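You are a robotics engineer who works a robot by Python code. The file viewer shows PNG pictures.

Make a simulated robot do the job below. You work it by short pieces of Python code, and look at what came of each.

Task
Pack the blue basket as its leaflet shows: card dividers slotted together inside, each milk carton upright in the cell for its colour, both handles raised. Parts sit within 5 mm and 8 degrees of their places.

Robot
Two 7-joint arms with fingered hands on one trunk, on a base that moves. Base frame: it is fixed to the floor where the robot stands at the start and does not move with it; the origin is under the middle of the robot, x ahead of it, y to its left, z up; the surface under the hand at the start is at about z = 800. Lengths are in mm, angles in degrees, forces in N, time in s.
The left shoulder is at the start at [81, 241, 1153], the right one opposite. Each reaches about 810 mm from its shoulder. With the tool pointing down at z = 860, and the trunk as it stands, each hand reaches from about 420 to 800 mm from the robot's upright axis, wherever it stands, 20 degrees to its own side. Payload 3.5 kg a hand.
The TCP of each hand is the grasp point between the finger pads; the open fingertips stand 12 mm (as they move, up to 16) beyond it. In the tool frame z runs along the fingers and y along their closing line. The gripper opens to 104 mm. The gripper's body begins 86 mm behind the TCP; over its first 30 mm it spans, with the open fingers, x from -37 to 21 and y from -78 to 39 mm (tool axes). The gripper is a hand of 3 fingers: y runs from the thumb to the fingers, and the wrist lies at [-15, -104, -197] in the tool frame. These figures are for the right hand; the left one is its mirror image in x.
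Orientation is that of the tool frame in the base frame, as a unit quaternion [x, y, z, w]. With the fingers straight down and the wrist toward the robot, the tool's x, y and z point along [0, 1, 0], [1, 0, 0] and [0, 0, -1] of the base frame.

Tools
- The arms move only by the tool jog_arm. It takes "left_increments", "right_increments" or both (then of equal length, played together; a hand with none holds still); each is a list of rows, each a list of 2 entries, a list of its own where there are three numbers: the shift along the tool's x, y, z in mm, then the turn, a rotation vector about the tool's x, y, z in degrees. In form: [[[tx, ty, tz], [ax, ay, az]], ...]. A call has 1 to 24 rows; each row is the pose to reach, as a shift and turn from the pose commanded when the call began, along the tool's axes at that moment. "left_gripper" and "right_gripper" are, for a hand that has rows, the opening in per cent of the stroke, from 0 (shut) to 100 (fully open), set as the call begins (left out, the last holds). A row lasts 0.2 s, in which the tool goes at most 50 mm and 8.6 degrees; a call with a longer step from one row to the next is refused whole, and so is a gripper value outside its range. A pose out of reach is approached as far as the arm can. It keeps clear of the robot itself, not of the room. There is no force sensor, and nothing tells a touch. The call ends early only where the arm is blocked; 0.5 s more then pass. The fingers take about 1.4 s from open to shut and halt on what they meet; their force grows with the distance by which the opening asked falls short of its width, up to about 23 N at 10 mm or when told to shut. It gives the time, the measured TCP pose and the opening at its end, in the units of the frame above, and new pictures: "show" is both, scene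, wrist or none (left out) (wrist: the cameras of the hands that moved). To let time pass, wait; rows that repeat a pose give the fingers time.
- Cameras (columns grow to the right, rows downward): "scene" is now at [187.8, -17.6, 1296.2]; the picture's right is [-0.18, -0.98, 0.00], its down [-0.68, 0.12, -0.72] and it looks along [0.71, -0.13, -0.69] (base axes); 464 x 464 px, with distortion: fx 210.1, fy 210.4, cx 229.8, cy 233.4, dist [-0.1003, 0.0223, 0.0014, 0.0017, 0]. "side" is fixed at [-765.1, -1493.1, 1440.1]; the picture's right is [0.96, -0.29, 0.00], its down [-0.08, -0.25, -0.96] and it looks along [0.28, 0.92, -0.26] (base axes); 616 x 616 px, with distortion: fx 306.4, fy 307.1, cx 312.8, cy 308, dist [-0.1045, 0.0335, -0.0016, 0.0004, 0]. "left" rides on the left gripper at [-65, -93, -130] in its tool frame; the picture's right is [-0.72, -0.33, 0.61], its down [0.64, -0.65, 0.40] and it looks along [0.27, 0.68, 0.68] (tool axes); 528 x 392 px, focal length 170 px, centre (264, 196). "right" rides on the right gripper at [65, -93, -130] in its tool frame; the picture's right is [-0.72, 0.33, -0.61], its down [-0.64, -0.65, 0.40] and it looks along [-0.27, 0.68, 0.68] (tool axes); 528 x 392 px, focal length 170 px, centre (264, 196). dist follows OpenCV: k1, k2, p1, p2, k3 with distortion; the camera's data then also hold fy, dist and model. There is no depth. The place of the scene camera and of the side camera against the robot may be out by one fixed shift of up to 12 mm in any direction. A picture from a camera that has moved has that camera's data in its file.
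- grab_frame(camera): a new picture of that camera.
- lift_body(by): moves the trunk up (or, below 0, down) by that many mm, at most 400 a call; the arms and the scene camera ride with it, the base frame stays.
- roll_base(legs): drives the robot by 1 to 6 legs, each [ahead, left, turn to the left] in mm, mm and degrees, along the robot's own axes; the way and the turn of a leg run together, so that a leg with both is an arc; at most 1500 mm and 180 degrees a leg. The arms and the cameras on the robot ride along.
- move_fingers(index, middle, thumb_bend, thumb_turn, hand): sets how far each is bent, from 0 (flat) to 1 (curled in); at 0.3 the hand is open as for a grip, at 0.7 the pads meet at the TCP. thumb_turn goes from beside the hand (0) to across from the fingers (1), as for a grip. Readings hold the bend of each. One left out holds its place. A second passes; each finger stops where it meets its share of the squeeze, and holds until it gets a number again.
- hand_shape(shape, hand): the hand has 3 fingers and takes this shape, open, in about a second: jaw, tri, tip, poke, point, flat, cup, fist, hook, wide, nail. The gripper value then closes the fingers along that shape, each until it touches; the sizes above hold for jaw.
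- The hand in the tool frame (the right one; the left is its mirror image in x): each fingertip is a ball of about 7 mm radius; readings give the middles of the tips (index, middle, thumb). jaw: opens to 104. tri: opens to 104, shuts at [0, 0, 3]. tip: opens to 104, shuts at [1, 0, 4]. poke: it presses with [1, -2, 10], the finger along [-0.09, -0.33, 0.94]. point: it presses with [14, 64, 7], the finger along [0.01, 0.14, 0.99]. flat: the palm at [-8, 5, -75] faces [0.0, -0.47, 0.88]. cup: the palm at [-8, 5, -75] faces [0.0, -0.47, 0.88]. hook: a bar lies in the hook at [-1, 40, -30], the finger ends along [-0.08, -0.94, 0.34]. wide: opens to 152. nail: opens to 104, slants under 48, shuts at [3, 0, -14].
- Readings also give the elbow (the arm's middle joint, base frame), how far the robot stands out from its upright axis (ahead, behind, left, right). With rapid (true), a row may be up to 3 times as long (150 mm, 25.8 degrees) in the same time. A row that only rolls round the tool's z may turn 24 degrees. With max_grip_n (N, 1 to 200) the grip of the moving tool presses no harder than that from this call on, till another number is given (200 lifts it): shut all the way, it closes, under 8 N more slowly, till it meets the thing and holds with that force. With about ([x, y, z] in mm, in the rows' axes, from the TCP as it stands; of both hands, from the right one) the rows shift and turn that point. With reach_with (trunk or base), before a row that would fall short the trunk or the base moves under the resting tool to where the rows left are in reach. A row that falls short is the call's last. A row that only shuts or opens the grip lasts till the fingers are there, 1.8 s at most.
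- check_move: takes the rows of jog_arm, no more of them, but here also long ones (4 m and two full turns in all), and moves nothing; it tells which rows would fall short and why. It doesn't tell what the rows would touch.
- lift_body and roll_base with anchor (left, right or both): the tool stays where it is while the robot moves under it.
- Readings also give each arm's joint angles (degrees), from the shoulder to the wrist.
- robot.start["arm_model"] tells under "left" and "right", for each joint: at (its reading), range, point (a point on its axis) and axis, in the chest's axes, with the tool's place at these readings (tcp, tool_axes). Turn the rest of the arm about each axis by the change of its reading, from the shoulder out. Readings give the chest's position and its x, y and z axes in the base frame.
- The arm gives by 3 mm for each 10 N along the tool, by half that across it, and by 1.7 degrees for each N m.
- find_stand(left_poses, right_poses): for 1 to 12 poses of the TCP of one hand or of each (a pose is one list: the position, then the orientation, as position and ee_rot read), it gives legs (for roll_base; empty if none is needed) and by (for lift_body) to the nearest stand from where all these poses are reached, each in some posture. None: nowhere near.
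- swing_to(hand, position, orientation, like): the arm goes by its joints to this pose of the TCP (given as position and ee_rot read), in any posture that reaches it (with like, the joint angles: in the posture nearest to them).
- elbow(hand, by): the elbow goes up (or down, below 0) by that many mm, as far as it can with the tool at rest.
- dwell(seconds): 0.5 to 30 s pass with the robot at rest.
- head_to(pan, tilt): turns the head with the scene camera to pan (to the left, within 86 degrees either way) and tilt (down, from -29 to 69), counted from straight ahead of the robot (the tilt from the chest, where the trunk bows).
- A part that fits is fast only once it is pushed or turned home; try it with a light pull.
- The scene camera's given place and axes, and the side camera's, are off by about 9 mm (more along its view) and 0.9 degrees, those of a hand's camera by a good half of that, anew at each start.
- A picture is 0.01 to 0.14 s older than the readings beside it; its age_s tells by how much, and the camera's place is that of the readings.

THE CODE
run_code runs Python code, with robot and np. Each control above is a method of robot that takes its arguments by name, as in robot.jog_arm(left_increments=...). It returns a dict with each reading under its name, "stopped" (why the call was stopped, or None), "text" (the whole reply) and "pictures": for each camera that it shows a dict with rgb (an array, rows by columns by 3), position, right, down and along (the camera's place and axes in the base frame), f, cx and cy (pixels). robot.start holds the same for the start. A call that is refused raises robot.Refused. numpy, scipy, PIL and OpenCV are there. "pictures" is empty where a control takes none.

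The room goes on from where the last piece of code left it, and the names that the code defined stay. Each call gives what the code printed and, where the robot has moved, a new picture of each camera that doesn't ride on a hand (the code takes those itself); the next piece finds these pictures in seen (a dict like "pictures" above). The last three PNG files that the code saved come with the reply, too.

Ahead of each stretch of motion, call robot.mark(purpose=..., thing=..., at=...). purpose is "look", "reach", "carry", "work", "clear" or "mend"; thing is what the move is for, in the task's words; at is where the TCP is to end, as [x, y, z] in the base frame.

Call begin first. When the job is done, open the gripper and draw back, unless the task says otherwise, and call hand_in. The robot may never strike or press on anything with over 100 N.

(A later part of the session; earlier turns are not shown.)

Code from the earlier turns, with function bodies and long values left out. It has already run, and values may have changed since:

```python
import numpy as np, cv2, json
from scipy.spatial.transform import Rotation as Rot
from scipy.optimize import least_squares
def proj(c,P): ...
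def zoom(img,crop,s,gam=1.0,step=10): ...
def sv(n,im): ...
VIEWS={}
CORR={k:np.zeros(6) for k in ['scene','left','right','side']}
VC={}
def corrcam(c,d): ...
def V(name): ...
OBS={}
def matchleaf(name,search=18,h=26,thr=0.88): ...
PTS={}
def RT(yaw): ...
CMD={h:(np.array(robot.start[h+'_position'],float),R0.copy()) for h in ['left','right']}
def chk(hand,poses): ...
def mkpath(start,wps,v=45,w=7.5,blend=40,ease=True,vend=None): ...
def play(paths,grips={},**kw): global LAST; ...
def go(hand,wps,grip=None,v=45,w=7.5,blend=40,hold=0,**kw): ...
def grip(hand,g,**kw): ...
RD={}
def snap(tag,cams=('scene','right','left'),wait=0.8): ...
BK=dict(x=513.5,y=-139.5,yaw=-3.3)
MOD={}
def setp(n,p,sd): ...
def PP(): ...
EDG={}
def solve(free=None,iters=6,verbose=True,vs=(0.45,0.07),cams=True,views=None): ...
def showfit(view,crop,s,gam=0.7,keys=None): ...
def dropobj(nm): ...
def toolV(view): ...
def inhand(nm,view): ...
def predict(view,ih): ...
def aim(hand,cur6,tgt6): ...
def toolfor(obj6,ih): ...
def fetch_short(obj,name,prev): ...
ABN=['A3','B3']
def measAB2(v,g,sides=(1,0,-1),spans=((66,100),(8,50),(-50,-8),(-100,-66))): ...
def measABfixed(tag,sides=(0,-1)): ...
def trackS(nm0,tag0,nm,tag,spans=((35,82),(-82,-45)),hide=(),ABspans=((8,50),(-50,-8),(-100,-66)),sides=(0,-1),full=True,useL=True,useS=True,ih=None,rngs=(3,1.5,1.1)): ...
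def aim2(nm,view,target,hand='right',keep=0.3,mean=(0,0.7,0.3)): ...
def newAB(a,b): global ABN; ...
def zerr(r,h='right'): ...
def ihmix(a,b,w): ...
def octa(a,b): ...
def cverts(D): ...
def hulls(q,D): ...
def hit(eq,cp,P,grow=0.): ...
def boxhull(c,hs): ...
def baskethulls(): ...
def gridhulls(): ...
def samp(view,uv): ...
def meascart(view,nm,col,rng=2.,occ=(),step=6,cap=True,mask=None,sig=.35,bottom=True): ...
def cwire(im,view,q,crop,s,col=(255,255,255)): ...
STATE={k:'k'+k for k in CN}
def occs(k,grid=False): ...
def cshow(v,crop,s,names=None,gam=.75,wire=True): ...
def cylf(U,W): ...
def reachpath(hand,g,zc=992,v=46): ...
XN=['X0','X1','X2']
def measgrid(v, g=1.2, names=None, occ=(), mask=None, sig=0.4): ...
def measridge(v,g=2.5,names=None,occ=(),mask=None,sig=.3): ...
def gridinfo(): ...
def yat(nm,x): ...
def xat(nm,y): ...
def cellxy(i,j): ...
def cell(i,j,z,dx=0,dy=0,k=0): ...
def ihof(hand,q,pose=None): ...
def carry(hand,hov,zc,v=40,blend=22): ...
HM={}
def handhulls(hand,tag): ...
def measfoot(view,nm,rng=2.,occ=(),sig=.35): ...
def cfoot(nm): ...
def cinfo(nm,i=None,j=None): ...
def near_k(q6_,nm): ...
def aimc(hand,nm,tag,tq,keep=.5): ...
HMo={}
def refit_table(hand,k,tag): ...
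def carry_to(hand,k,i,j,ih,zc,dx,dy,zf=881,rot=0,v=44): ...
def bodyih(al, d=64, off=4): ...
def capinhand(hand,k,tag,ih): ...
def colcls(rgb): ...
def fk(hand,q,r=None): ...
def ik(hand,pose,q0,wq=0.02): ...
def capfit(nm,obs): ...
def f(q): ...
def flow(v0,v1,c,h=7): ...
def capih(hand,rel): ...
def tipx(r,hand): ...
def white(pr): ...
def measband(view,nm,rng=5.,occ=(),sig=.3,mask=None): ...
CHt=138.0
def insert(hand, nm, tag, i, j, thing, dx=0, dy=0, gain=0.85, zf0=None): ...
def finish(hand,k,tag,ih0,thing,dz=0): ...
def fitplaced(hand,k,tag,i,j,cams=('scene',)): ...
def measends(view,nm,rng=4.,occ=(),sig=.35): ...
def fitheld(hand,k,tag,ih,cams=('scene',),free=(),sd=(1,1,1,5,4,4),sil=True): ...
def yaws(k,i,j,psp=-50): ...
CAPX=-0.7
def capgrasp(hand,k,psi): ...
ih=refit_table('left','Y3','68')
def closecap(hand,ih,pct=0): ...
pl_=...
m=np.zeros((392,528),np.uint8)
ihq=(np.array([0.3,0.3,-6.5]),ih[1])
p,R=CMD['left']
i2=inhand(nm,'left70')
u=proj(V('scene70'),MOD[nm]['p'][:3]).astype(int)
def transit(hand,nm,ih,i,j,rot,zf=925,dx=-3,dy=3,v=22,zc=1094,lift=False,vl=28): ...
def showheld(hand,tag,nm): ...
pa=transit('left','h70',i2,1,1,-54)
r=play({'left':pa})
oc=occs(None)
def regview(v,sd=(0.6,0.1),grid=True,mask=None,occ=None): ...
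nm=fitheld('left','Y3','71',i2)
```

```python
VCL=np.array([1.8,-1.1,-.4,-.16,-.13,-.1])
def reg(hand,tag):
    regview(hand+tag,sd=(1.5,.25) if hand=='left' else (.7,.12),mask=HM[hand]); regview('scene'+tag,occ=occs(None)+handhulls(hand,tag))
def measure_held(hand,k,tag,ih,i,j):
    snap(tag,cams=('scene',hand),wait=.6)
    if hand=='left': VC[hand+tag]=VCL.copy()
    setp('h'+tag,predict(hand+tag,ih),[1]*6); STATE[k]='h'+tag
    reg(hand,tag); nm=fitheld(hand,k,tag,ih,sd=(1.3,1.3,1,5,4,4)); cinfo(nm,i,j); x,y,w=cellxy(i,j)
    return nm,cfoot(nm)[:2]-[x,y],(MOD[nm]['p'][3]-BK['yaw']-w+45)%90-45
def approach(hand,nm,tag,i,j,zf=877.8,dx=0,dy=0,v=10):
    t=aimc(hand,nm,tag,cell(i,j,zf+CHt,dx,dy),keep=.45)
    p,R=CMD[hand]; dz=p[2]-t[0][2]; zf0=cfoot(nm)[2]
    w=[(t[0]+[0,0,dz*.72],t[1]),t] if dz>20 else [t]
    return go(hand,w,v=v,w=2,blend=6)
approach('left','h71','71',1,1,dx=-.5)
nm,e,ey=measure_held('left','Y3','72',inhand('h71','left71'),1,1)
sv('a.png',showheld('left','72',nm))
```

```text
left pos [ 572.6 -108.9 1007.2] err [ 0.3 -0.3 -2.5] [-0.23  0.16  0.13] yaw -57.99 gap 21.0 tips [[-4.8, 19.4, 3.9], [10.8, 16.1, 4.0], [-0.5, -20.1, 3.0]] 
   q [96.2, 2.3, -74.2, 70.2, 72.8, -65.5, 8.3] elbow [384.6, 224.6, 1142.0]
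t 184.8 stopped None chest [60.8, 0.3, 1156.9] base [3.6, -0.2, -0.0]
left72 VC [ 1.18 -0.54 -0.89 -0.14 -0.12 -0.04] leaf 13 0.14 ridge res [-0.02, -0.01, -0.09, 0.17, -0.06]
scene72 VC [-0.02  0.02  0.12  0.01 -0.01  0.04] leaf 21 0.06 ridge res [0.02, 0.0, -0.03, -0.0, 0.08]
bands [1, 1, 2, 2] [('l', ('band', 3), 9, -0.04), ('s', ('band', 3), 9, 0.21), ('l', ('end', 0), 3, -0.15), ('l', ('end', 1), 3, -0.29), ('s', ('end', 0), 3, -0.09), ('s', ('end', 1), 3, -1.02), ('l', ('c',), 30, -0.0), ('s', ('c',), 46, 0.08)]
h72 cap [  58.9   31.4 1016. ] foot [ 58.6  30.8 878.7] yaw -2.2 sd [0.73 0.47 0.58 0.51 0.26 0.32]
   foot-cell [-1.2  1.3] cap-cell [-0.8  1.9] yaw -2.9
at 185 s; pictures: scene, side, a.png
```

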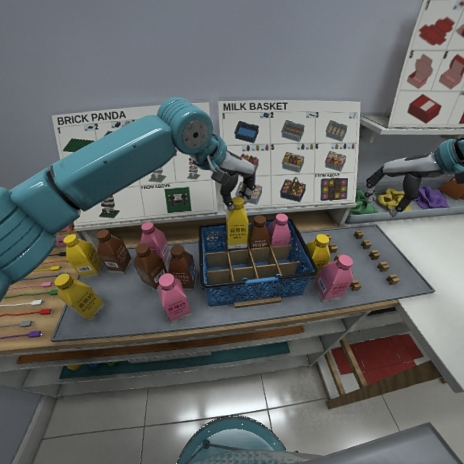

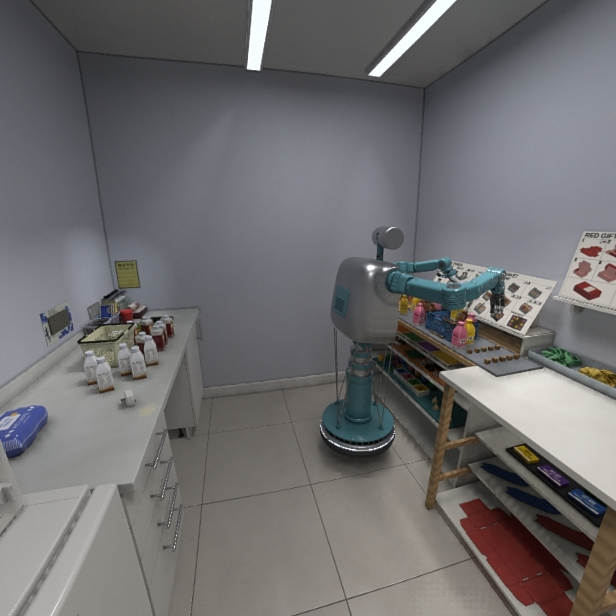

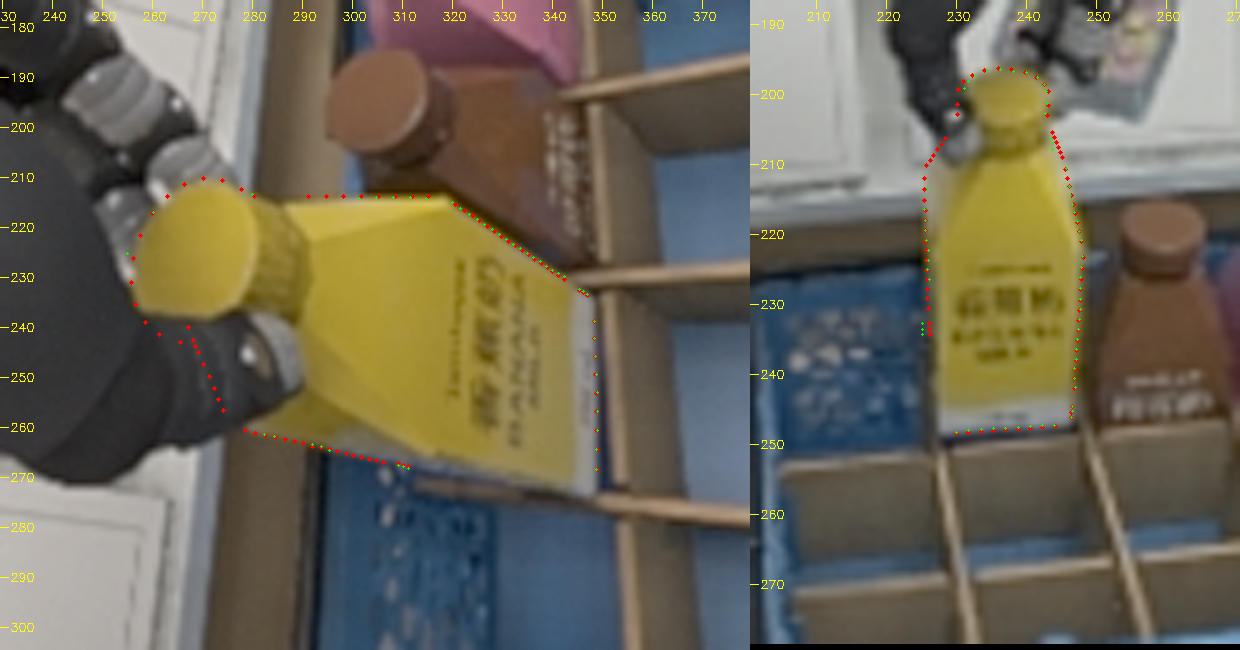

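```python
FP={'right':((251,222),(213,252)),'left':((277,226),(326,243))}
def insert(hand,nm,tag,i,j,dx=0,dy=0,gain=.85):
    e0=zerr(RD[tag],hand); q=MOD[nm]['p']; tq=near_k(cell(i,j,q[2],dx,dy),nm); tq=q+(tq-q)*gain
    p1,R1=aim(hand,q,tq); zf=cfoot(nm)[2]
    a=(p1-[0,0,max(zf-876.5,.5)],R1); b=(p1-[0,0,zf-864],R1)
    r=play({hand:mkpath(CMD[hand],[a],v=4,w=1.5,ease=False)+mkpath(a,[b],v=4.5,ease=False)})
    snap(tag+'i',cams=('scene',hand),wait=.5)
    e=zerr(r,hand); fl=[flow(hand+tag,hand+tag+'i',c_) for c_ in FP[hand]]
    ok=(e-e0<2.2 or e<.6) and abs(fl[0][:2]).max()<1.3 and abs(fl[1][:2]).max()<2.9
    print('zerr',round(e0,1),'->',round(e,1),'flow',fl,'ok',ok)
    return ok,inhand(nm,hand+tag),e
def finish(hand,k,tag,ih0,thing,e0,i,j):
    p,R=CMD[hand]; tf=(np.r_[p[:2],951.0+ih0[0][2]-.5*min(e0,0)],R)
    r=go(hand,[tf],v=13); e=zerr(r,hand)
    if e>3.2: print('NOT RELEASED',e); snap(tag,cams=('scene',hand),wait=.5); return False
    robot.mark(purpose='clear',thing=thing,at=(tf[0]+[0,0,50]).round().tolist())
    grip(hand,42); snap(tag,cams=('scene',hand),wait=.5)
    if hand=='left': VC[hand+tag]=VCL.copy()
    fitplaced(hand,k,tag,i,j); return True
ok,ih0,e=insert('left','h72','72',1,1,dx=-.3)
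if ok: finish('left','Y3','73',ih0,'yellow milk carton',e,1,1); sv('a.png',cshow('left73',(220,160,400,320),5.5,['fY3']))
else: sv('a.png',zoom(VIEWS['left72i']['rgb'],(220,160,400,320),5.5,.7))
```

```text
left pos [ 572.6 -109.2  994.5] err [-0.   0.9 -0.5] [-0.03  0.2  -0.07] yaw -55.71 gap 21.0 tips [[-4.8, 19.4, 3.9], [10.8, 16.1, 4.0], [-0.5, -20.1, 3.0]] 
   q [96.0, 2.3, -76.6, 71.0, 71.0, -64.3, 12.2] elbow [382.7, 223.4, 1142.0]
t 186.0 stopped None chest [60.8, 0.4, 1157.2] base [3.6, -0.2, -0.0]
zerr -2.5 -> -0.5 flow [array([0.02, 0.07, 0.99]), array([-0.05,  0.05,  0.99])] ok True
left pos [ 573.3 -108.4  944.2] err [0.7 1.7 1. ] [-0.1   0.06 -0.07] yaw -55.71 gap 21.0 tips [[-4.8, 19.4, 3.9], [10.8, 16.1, 4.0], [-0.5, -20.1, 3.0]] 
   q [90.7, 2.7, -78.9, 71.2, 66.8, -60.1, 12.5] elbow [380.0, 224.6, 1109.9]
t 187.5 stopped None chest [60.7, 0.4, 1157.2] base [3.6, -0.2, -0.0]
left pos [ 573.8 -110.2  942.1] err [ 1.2 -0.1 -1.1] [-0.03  0.2  -0.07] yaw -55.71 gap 43.5 tips [[-5.4, 29.4, 3.8], [10.9, 29.0, 4.0], [-0.5, -30.7, 2.0]] 
   q [90.6, 2.6, -78.9, 71.1, 66.8, -60.0, 12.5] elbow [379.5, 228.2, 1109.9]
t 188.8 stopped None chest [60.5, 0.4, 1157.2] base [3.6, -0.2, -0.0]
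fY3 cap [ 59.9  30.3 951.6] foot [ 59.9  30.5 814.3] yaw 0.6 sd [0.34 0.18 0.27 0.69 0.16 0.19]
   foot-cell [0.2 1. ] cap-cell [0.2 0.8] yaw -0.2
at 189 s; pictures: scene, side, a.png
```

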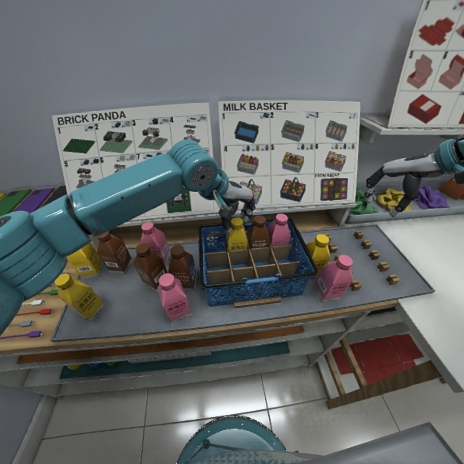

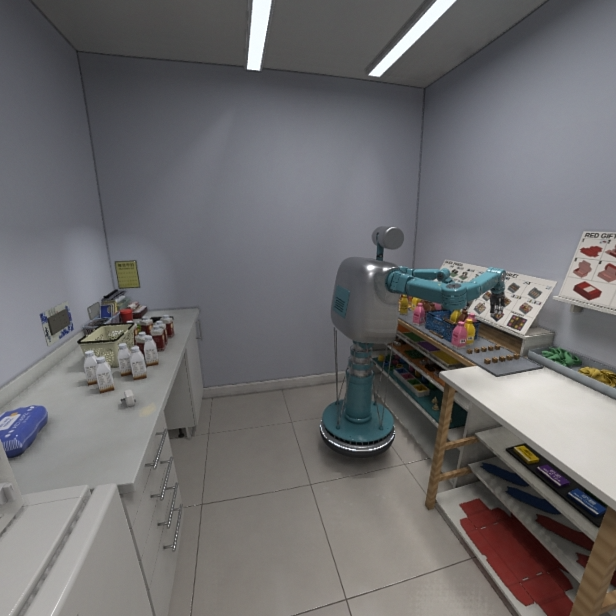

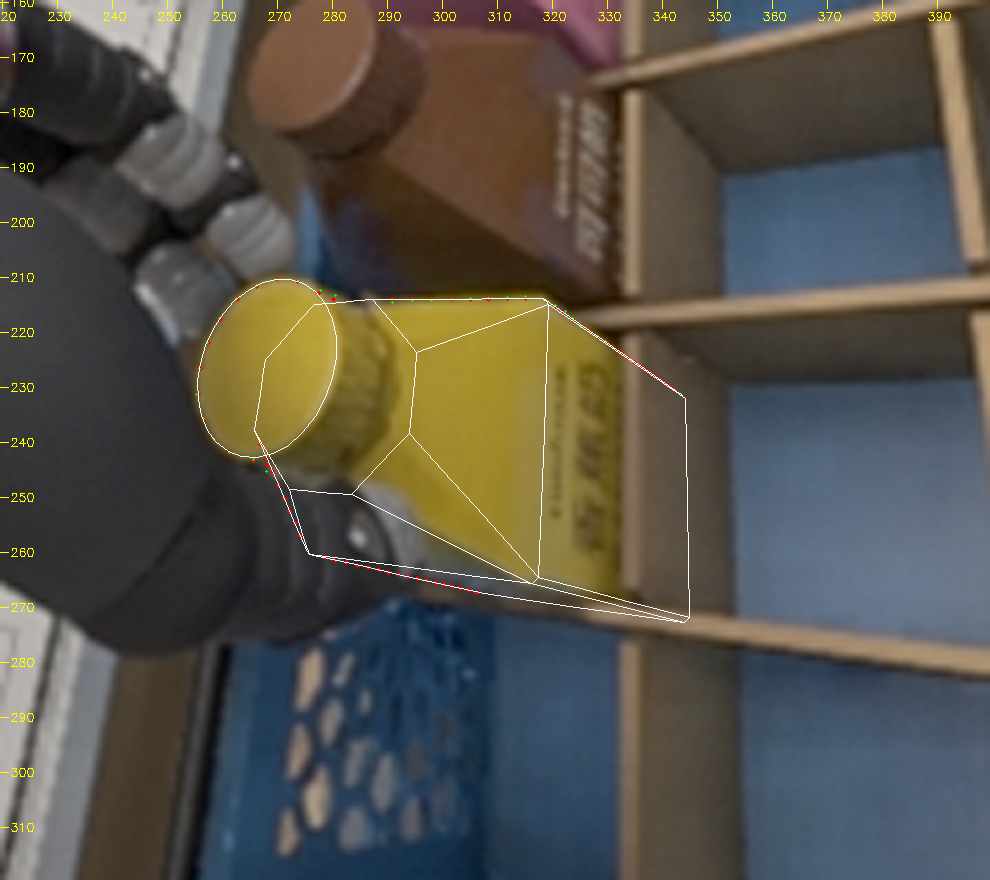

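```python
def wristih(hand,k,tag,q0=None,mask=None,ref=None):
    nm='w'+tag; dropobj(nm); q=(q0 if q0 is not None else MOD['k'+k]['p']).copy(); setp(nm,q,[3,3,.7,4,.05,.05]); oc=occs(k)
    for g_ in (3,2,1.3):
        n=meascart(hand+tag,nm,k[0],g_,oc,mask=HMo[hand] if mask is None else mask,step=4); solve(free=[nm],cams=False,verbose=0,iters=3)
    ih=inhand(nm,hand+tag); print(nm,n,MOD[nm]['p'].round(1),MOD[nm]['post'][:4].round(2),'in hand',ih[0].round(1)); return ih
wristih('left','Y3','68'); wristih('left','Y3','69',mask=HM['left'])
def reach(hand,k,psi,thing,tag,other=None,zc=1000):
    g=capgrasp(hand,k,psi); pa=reachpath(hand,g,zc=zc)
    txt=chk(hand,pa[::2]+[g])
    if not txt.startswith('every row'): print(txt); return None
    robot.mark(purpose='reach',thing=thing,at=g[0].round().tolist())
    paths={hand:pa}; paths.update(other or {})
    play(paths,{hand:45}); snap(tag,cams=('scene',hand),wait=.6)
    ih=wristih(hand,k,tag)
    sv('a.png',cshow(hand+tag,(210,160,380,320) if hand=='left' else (160,160,330,320),5.5,['w'+tag])); return ih
pg,d=yaws('P1',1,0,-52); print(pg,d)
ih=reach('left','P1',pg,'pink milk carton','74')
```

```text
w68 56 [445.  177.7 946.2 -39.2  -0.   -0. ] [0.32 0.17 0.45 0.78] in hand [ 0.  -0.1 -7.6]
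w69 49 [444.  176.5 946.  -37.7  -0.   -0. ] [0.29 0.16 0.53 0.52] in hand [-0.7 -0.2 -7.3]
-63.84850749380928 11.84850749380928
left pos [604.9 119.8 938.7] err [ 1.3  0.7 -0.8] [ 0.16 -0.2   0.09] yaw -63.76 gap 46.2 tips [[-5.3, 30.5, 3.5], [10.9, 30.6, 3.8], [-0.4, -31.9, 2.6]] 
   q [85.4, 32.4, -69.1, 76.4, 89.9, -65.5, -25.4] elbow [346.1, 377.8, 1094.6]
t 191.7 stopped None chest [61.5, 0.0, 1156.8] base [3.6, -0.2, -0.0]
w74 53 [605.5 118.6 946.2 -14.    0.   -0. ] [0.27 0.21 0.43 0.59] in hand [-1.5  1.9 -7.4]
at 192 s; pictures: scene, side, a.png
```

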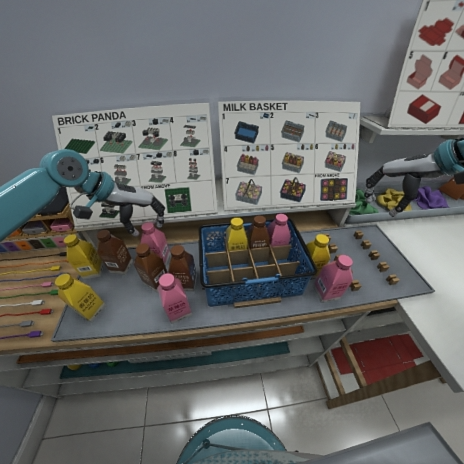

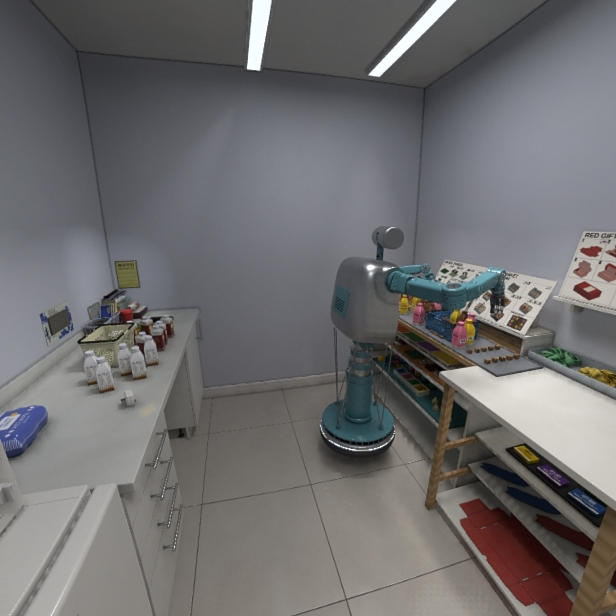

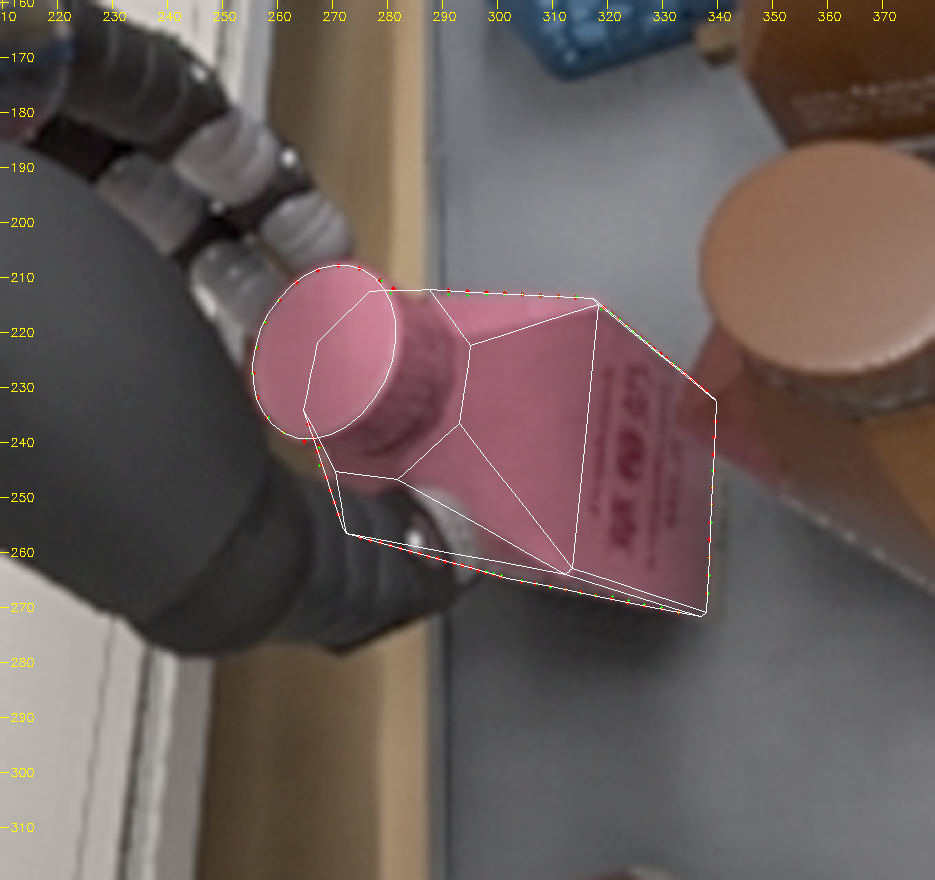

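```python
CAPZ=-6.9
def closecap(hand,k,ih,tag):
    s=1 if hand=='right' else -1; p,R=CMD[hand]
    d=ih[0]-np.array([CAPX*s,0.3,CAPZ]); d*=np.abs(d)>np.array([.45,1.2,1.0]); t=(p+R@d*.9,R)
    if np.abs(d).max()>1.6: play({hand:[t]})
    r=play({hand:[t]},{hand:0}); snap(tag,cams=(hand,),wait=.6)
    i2=wristih(hand,k,tag,mask=HM[hand]); tx=tipx(r,hand); ex=i2[0][0]*s
    ok=-2.3<ex<1.3 and r[hand+'_finger_gap']>17
    print('tips',tx,'ok',ok); return ok,(np.r_[i2[0][:2],(i2[0][2]+CAPZ)/2],i2[1])
ok,ih1=closecap('left','P1',ih,'75')
if ok:
    robot.mark(purpose='carry',thing='pink milk carton',at=np.r_[cell(1,0,0)[:2],944].round().tolist())
    r=play({'left':transit('left','kP1',ih1,1,0,d,zf=926,dx=-2,dy=0,zc=1068,lift=True)})
    nm,e,ey=measure_held('left','P1','76',ih1,1,0); print(flow('left75','left76',(277,226)))
    sv('a.png',showheld('left','76',nm))
```

```text
left pos [603.4 117.  939.1] err [ 1.   0.1 -0.4] [ 0.16 -0.2   0.09] yaw -63.76 gap 46.2 tips [[-5.3, 30.5, 3.5], [10.9, 30.6, 3.8], [-0.4, -31.9, 2.6]] 
   q [85.3, 32.3, -69.2, 77.0, 89.7, -65.4, -24.7] elbow [346.1, 377.8, 1094.6]
t 192.2 stopped None chest [61.5, -0.1, 1156.8] base [3.6, -0.2, -0.0]
left pos [603.6 117.1 939.2] err [ 1.2  0.2 -0.3] [-0.28 -0.3   0.09] yaw -63.76 gap 21.4 tips [[-5.2, 19.0, 3.5], [11.2, 17.1, 4.3], [-0.4, -19.1, 3.1]] 
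   q [85.3, 32.4, -69.1, 77.0, 89.7, -65.2, -24.8] elbow [343.2, 378.1, 1093.7]
t 194.1 stopped None chest [61.5, -0.1, 1156.8] base [3.6, -0.2, -0.0]
w75 51 [604.7 117.5 947.3 -13.    0.    0. ] [0.29 0.23 0.53 0.52] in hand [ 0.5 -0.1 -7.1]
tips (array([1. , 0.4]), np.float64(19.6)) ok True
left pos [ 574.2  -51.  1055.9] err [ 1.6 -0.1 -1.1] [ 0.1   0.03 -0.43] yaw -54.36 gap 20.6 tips [[-6.5, 18.8, 3.6], [12.1, 16.7, 4.3], [-0.8, -19.5, 2.6]] 
   q [101.1, 10.7, -72.4, 75.1, 80.1, -71.0, 9.9] elbow [382.6, 269.7, 1167.4]
t 198.1 stopped None chest [60.0, 0.1, 1157.8] base [3.6, -0.2, -0.0]
left76 VC [ 0.33 -0.06 -2.53 -0.18 -0.02 -0.09] leaf 17 0.12 ridge res [-0.03, 0.03, -0.01, 0.07, -0.08]
scene76 VC [ 0.04 -0.09  0.03  0.    0.01  0.02] leaf 25 0.05 ridge res [0.01, 0.01, 0.03, -0.02, -0.01]
bands [1, 1, 2, 2] [('l', ('band', 1), 9, -0.01), ('s', ('band', 1), 9, -0.03), ('l', ('end', 0), 3, -0.5), ('l', ('end', 1), 3, -0.83), ('s', ('end', 0), 3, -0.07), ('s', ('end', 1), 3, -0.1), ('l', ('c',), 42, 0.0), ('s', ('c',), 62, 0.13)]
h76 cap [  58.2   88.7 1065.2] foot [ 54.7  91.  927.9] yaw -0.5 sd [0.77 0.42 0.52 0.47 0.35 0.26]
   foot-cell [-4.8  1.9] cap-cell [-1.3 -0.4] yaw -0.8
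[-0.16 -0.55  0.99]
at 198 s; pictures: scene, side, a.png
```

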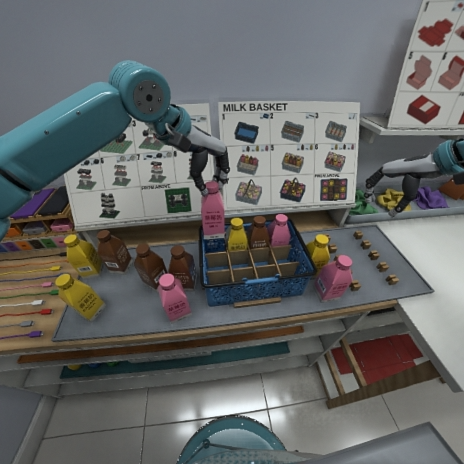

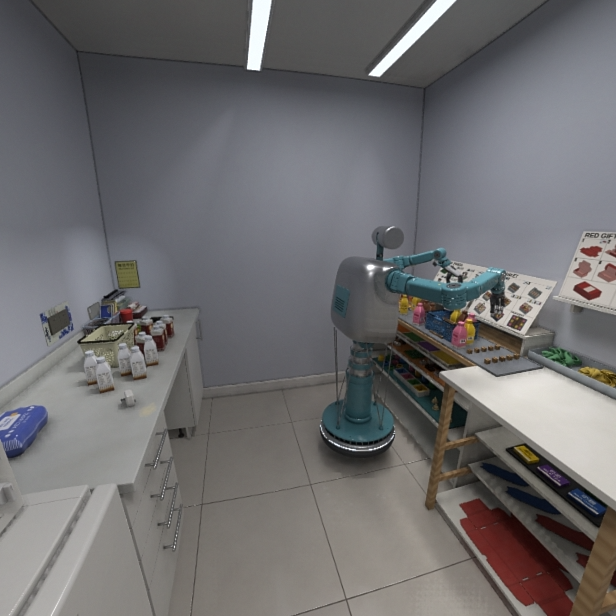

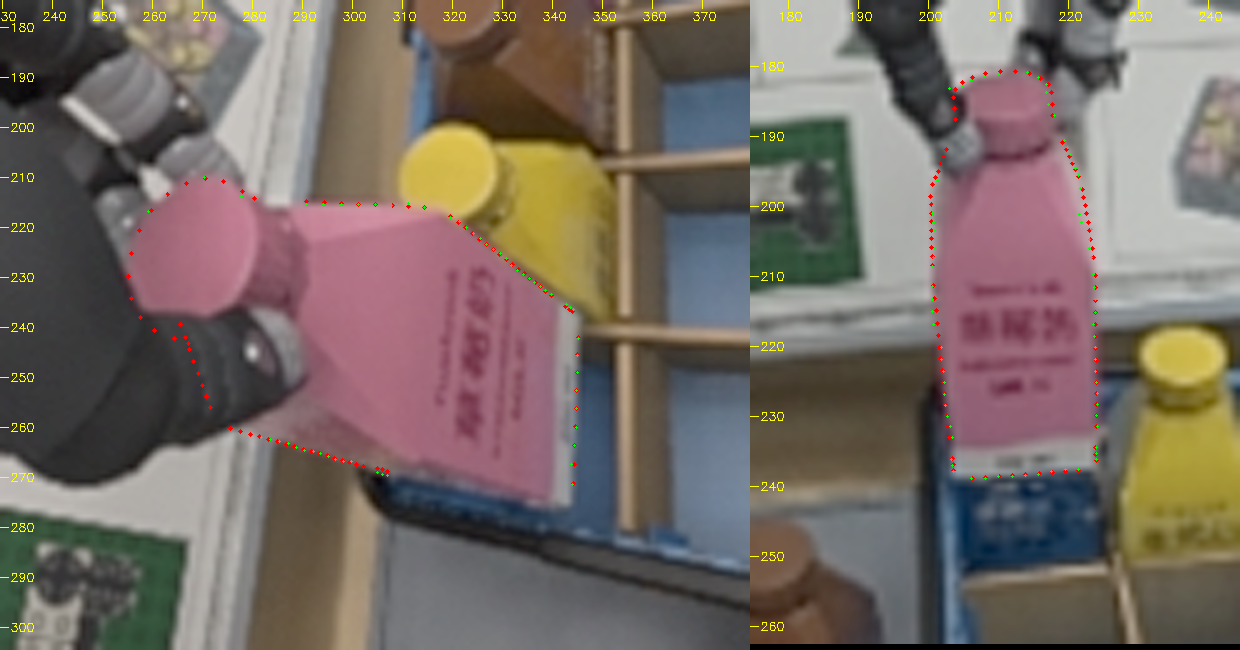

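```python
def place(hand,k,tag0,i,j,thing,adx=0,ady=0,dx=0,dy=0,lim=3.2):
    t1=tag0+'b'; approach(hand,'h'+tag0,tag0,i,j,dx=adx,dy=ady)
    nm,e,ey=measure_held(hand,k,t1,inhand('h'+tag0,hand+tag0),i,j)
    sv('a.png',showheld(hand,t1,nm))
    if np.abs(e-[dx,dy]).max()>lim or abs(ey)>4.5 or MOD[nm]['post'][4:].max()>.5: print('HOLD: too far off'); return False
    return enter(hand,k,t1,i,j,thing,dx,dy)
def enter(hand,k,t1,i,j,thing,dx=0,dy=0):
    ok,ih0,e=insert(hand,'h'+t1,t1,i,j,dx=dx,dy=dy); cr=(220,160,400,320) if hand=='left' else (130,160,310,320)
    if not ok: sv('b.png',zoom(VIEWS[hand+t1+'i']['rgb'],cr,5.5,.7)); return False
    ok=finish(hand,k,t1+'f',ih0,thing,e,i,j); sv('b.png',cshow(hand+t1+'f',cr,5,['f'+k] if ok else ['h'+t1])); return ok
place('left','P1','76',1,0,'pink milk carton',adx=-1.2,ady=-.7,dx=-.2,dy=-.7)
```

```text
left pos [ 573.5  -50.4 1007.3] err [ 0.2  0.7 -0.9] [-0.06  0.24  0.04] yaw -53.18 gap 20.7 tips [[-6.0, 19.6, 3.3], [12.1, 16.7, 4.3], [-0.1, -18.9, 3.0]] 
   q [96.9, 13.3, -76.2, 80.3, 75.3, -64.7, 13.8] elbow [381.0, 282.6, 1141.9]
t 199.7 stopped None chest [61.4, 0.4, 1155.3] base [3.6, -0.2, -0.0]
left76b VC [ 0.96  0.11 -0.15 -0.01  0.01 -0.02] leaf 19 0.18 ridge res [-0.03, 0.02, -0.05, 0.09, -0.07]
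scene76b VC [ 0.04 -0.09  0.02  0.    0.    0.04] leaf 22 0.05 ridge res [0.05, -0.01, 0.02, -0.02, 0.02]
bands [1, 1, 2, 2] [('l', ('band', 1), 9, 0.01), ('s', ('band', 1), 9, 0.07), ('l', ('end', 0), 3, -0.56), ('l', ('end', 1), 3, -0.85), ('s', ('end', 0), 3, -0.23), ('s', ('end', 1), 3, -0.06), ('l', ('c',), 41, 0.01), ('s', ('c',), 60, 0.05)]
h76b cap [  58.4   88.4 1016. ] foot [ 57.1  87.  878.7] yaw 0.8 sd [0.81 0.44 0.57 0.46 0.37 0.27]
   foot-cell [-2.4 -2.2] cap-cell [-1.1 -0.7] yaw 0.4
left pos [576.2 -51.3 991. ] err [ 2.  -0.3 -2.5] [-0.2   0.11 -0.16] yaw -53.77 gap 21.2 tips [[-6.0, 19.6, 3.3], [12.1, 16.7, 4.3], [-0.1, -18.9, 3.0]] 
   q [95.3, 13.4, -77.0, 80.5, 73.8, -63.3, 13.1] elbow [376.7, 283.9, 1133.0]
t 200.9 stopped None chest [61.5, 0.3, 1155.3] base [3.6, -0.2, -0.0]
zerr -0.9 -> -2.5 flow [array([ 0.1 , -0.22,  0.99]), array([ 0.08, -0.1 ,  0.97])] ok True
left pos [575.1 -49.7 942.3] err [ 0.9  1.3 -2.5] [-0.17 -0.   -0.15] yaw -53.77 gap 20.9 tips [[-6.0, 19.6, 3.3], [10.6, 17.4, 4.3], [-0.1, -18.9, 3.0]] 
   q [90.3, 14.1, -78.9, 81.2, 69.5, -59.3, 13.5] elbow [378.5, 285.1, 1108.4]
t 202.5 stopped None chest [61.3, 0.3, 1155.4] base [3.6, -0.2, -0.0]
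left pos [575.  -49.7 942.3] err [ 0.8  1.3 -2.5] [-0.17 -0.   -0.15] yaw -53.77 gap 42.9 tips [[-6.5, 28.6, 3.2], [11.3, 29.6, 4.5], [0.3, -30.3, 3.4]] 
   q [90.3, 14.0, -78.9, 81.1, 69.6, -59.4, 13.4] elbow [377.8, 284.3, 1109.1]
t 203.9 stopped None chest [61.2, 0.4, 1155.4] base [3.6, -0.2, -0.0]
fP1 cap [ 57.2  89.6 951.2] foot [ 57.4  89.6 813.9] yaw -2.2 sd [0.32 0.17 0.26 0.72 0.19 0.17]
   foot-cell [-2.1  0.5] cap-cell [-2.3  0.5] yaw -2.5
at 204 s; pictures: scene, side, a.png, b.png
```

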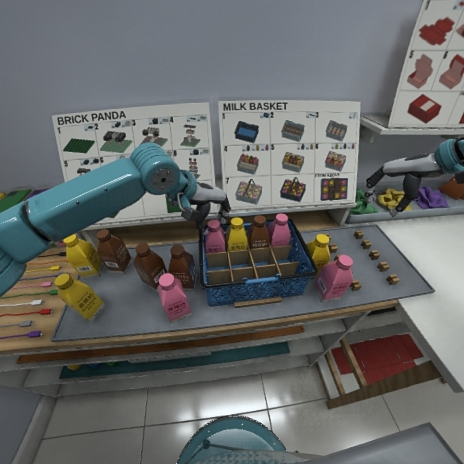

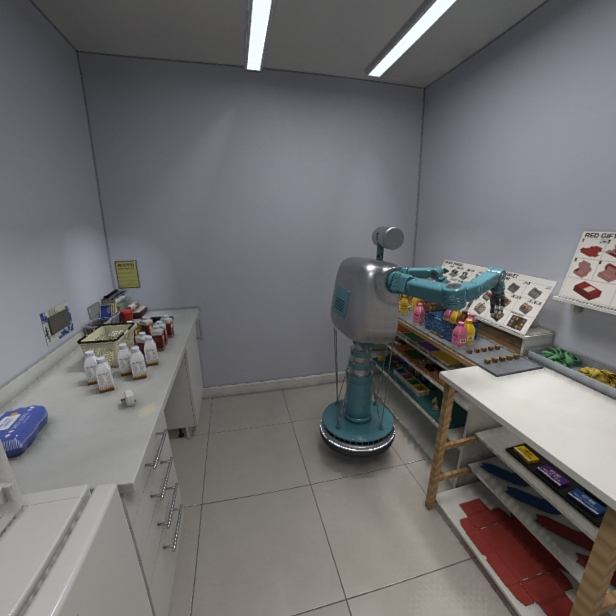

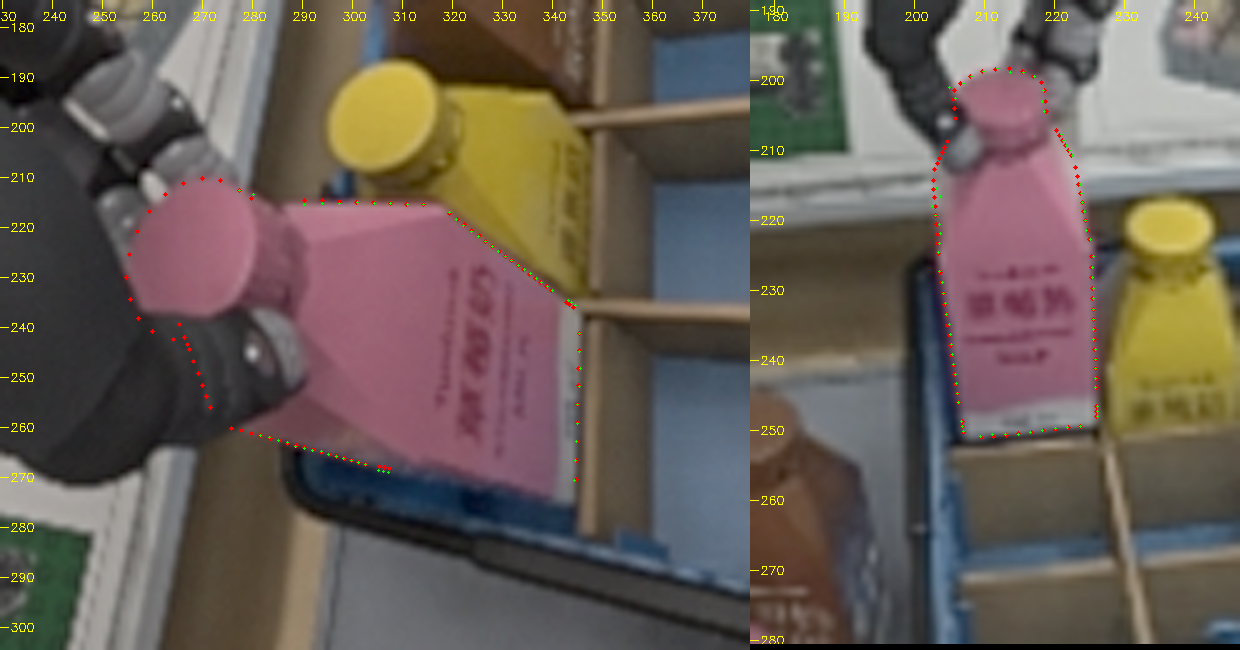

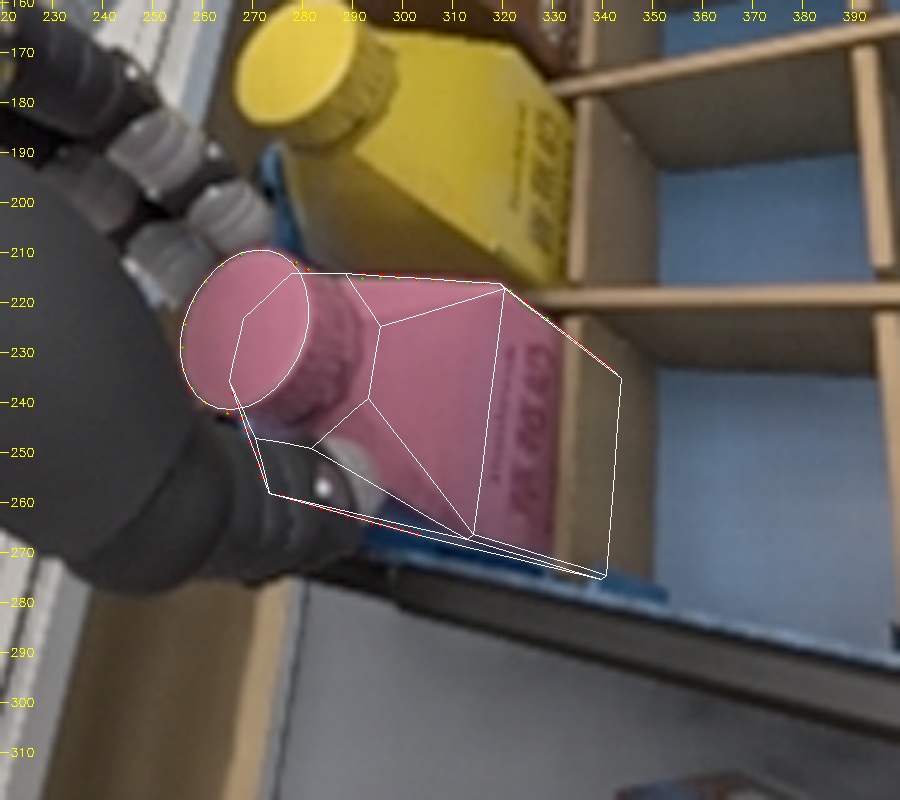

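```python
def capgrasp(hand,k,psi):
    q=MOD['k'+k]['p']; R=RT(psi); s=1 if hand=='right' else -1
    return q[:3]-R@np.array([CAPX*s,0.3,CAPZ])+([0.5,-0.5,-0.1] if s>0 else [-.4,-.3,.6]),R
pgB,dB=yaws('B3',0,2,-52); gB=capgrasp('left','B3',pgB); pl=reachpath('left',gB,zc=1000)
dY=cell(0,3,0)[3]-MOD['kY4']['p'][3]; print(pgB,dB,dY)
ihY=reach('right','Y4',42,'yellow milk carton','77',other={'left':pl})
snap('77l',cams=('left',),wait=0)
ihB=wristih('left','B3','77l')
sv('b.png',cshow('left77l',(210,160,380,320),5.5,['w77l']))
```

```text
-61.90899082180866 9.908990821808658 0.21344668047176185
right pos [ 476.9 -298.9  940. ] err [-1.1  0.7  0. ] [-0.26 -0.01 -0.16] yaw 41.84 gap 45.7 tips [[6.4, 29.3, 3.5], [-11.0, 31.6, 4.6], [-0.4, -31.1, 3.8]] 
   q [81.2, 77.1, -72.2, 115.8, 88.8, -54.6, -4.7] elbow [174.4, -529.2, 1133.0]
left pos [505.2  39.3 940. ] err [ 1.  -2.  -0.8] [-0.14  0.08  0.04] yaw -61.87 gap 42.9 tips [[-6.5, 28.6, 3.2], [11.3, 29.6, 4.5], [0.3, -30.3, 3.4]] 
   q [87.0, 34.0, -76.8, 104.1, 76.8, -61.3, 7.3] elbow [339.5, 387.5, 1099.0]
t 206.3 stopped None chest [60.5, 0.2, 1157.6] base [3.6, -0.2, -0.0]
w77 36 [ 478.  -300.1  947.4   -3.8   -0.    -0. ] [0.42 0.21 0.54 0.68] in hand [ 0.2 -1.3 -7.1]
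w77l 30 [508.7  42.4 946.3 -10.4  -0.   -0. ] [0.29 0.23 0.49 0.7 ] in hand [ 2.9 -1.  -5.7]
at 206 s; pictures: scene, side, a.png, b.png
```

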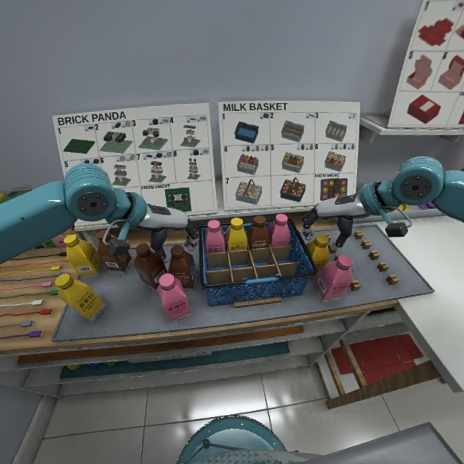

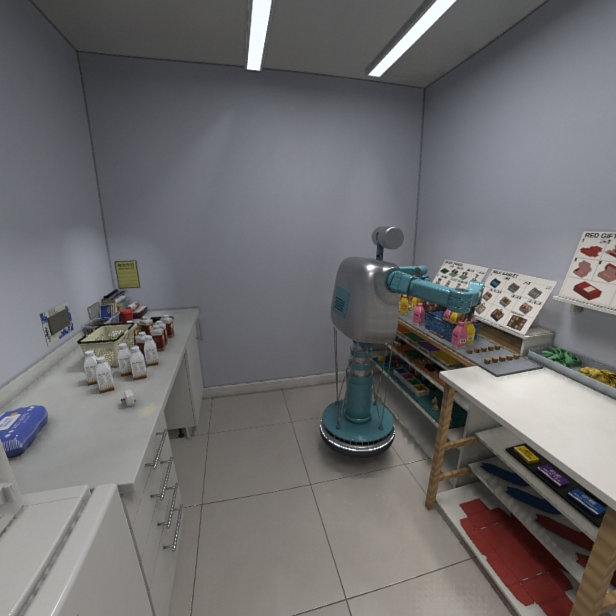

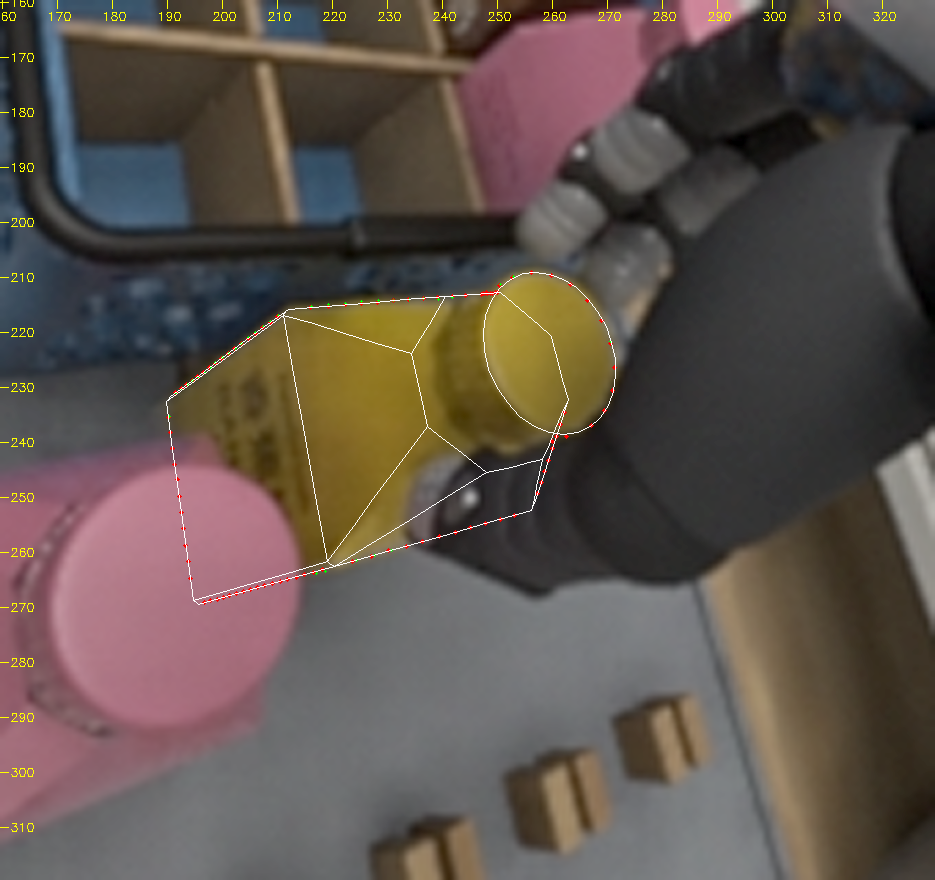

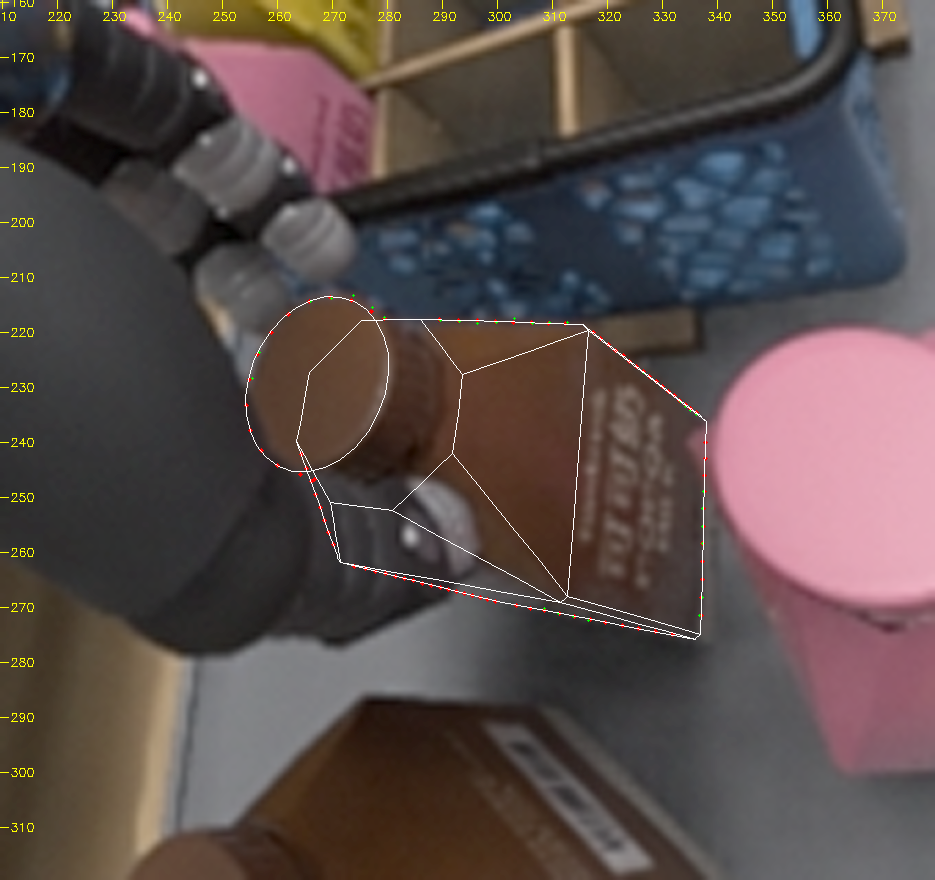

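```python
def transit(hand,nm,ih,i,j,rot,zf=925,dx=-3,dy=3,v=22,zc=1094,lift=True,vl=28,away=(0,0)):
    tq=cell(i,j,zf+CHt,dx,dy); tq[3]+=90*np.round((MOD[nm]['p'][3]+rot-tq[3])/90)
    hov=toolfor(tq,ih); p,R=CMD[hand]; pa=[]
    if lift:
        a=p[:2]+away; pa=mkpath((p,R),[(np.r_[a,p[2]+25],R),(np.r_[a,zc],R)],v=vl,blend=10); p=pa[-1][0]
    w=[(np.r_[hov[0][:2],zc],hov[1]),hov] if hov[0][2]<zc-6 else [hov]
    return pa+mkpath((p,R),w,v=v,w=5,blend=18)
ok,ih1=closecap('right','Y4',ihY,'78')
if ok:
    robot.mark(purpose='carry',thing='yellow milk carton',at=np.r_[cell(0,3,0)[:2],944].round().tolist())
    r=play({'right':transit('right','kY4',ih1,0,3,0,zf=926,dx=-3,dy=1,zc=1068,away=(1,-5))})
    nm,e,ey=measure_held('right','Y4','79',ih1,0,3); print(flow('right78','right79',(251,222)))
    sv('a.png',showheld('right','79',nm))
```

```text
right pos [ 475.6 -298.6  939.7] err [-0.8  1.3 -0.3] [-0.26 -0.01 -0.16] yaw 41.84 gap 32.1 tips [[5.7, 22.7, 3.9], [-11.2, 23.3, 4.4], [0.6, -23.5, 3.0]] 
   q [80.9, 77.5, -72.2, 116.3, 88.7, -54.3, -4.7] elbow [173.3, -526.1, 1131.6]
t 207.0 stopped None chest [60.6, 0.2, 1157.6] base [3.6, -0.2, -0.0]
w78 40 [ 478.2 -298.8  947.1   -4.7   -0.    -0. ] [0.44 0.17 0.68 0.47] in hand [-1.   0.8 -6.7]
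tips (array([-3.6,  0.3]), np.float64(24.2)) ok True
right pos [ 502.3 -224.1 1058.2] err [0.5 1.8 1. ] [-0.23 -0.22  0.01] yaw 44.20 gap 22.1 tips [[7.1, 17.7, 4.1], [-11.0, 20.0, 4.0], [-0.2, -18.3, 2.4]] 
   q [97.3, 61.2, -66.3, 111.4, 92.1, -73.7, 6.7] elbow [248.3, -491.7, 1154.3]
t 210.4 stopped None chest [62.6, -0.1, 1154.7] base [3.6, -0.2, -0.0]
right79 VC [ 1.83  0.45  0.51  0.1  -0.01  0.05] leaf 15 0.27 ridge res [0.42, -0.22, 0.02, 0.17, -0.37]
scene79 VC [ 0.37 -0.32  0.16  0.02  0.01 -0.06] leaf 20 0.12 ridge res [0.14, -0.06, 0.02, -0.03, -0.03]
bands [1, 2, 2, 1] [('r', ('band', 1), 9, -0.08), ('s', ('band', 1), 9, 0.11), ('s', ('band', 2), 9, -0.15), ('r', ('end', 0), 3, -0.63), ('r', ('end', 1), 3, -0.2), ('s', ('end', 0), 3, -0.06), ('r', ('c',), 49, -0.07), ('s', ('c',), 40, 0.13)]
h79 cap [   0.6  -91.4 1063.3] foot [ -2.1 -89.8 926. ] yaw 3.4 sd [0.83 0.47 0.45 0.62 0.4  0.29]
   foot-cell [-3.   1.4] cap-cell [-0.3 -0.2] yaw 2.6
[ 0.   -0.4   0.95]
at 210 s; pictures: scene, side, a.png
```

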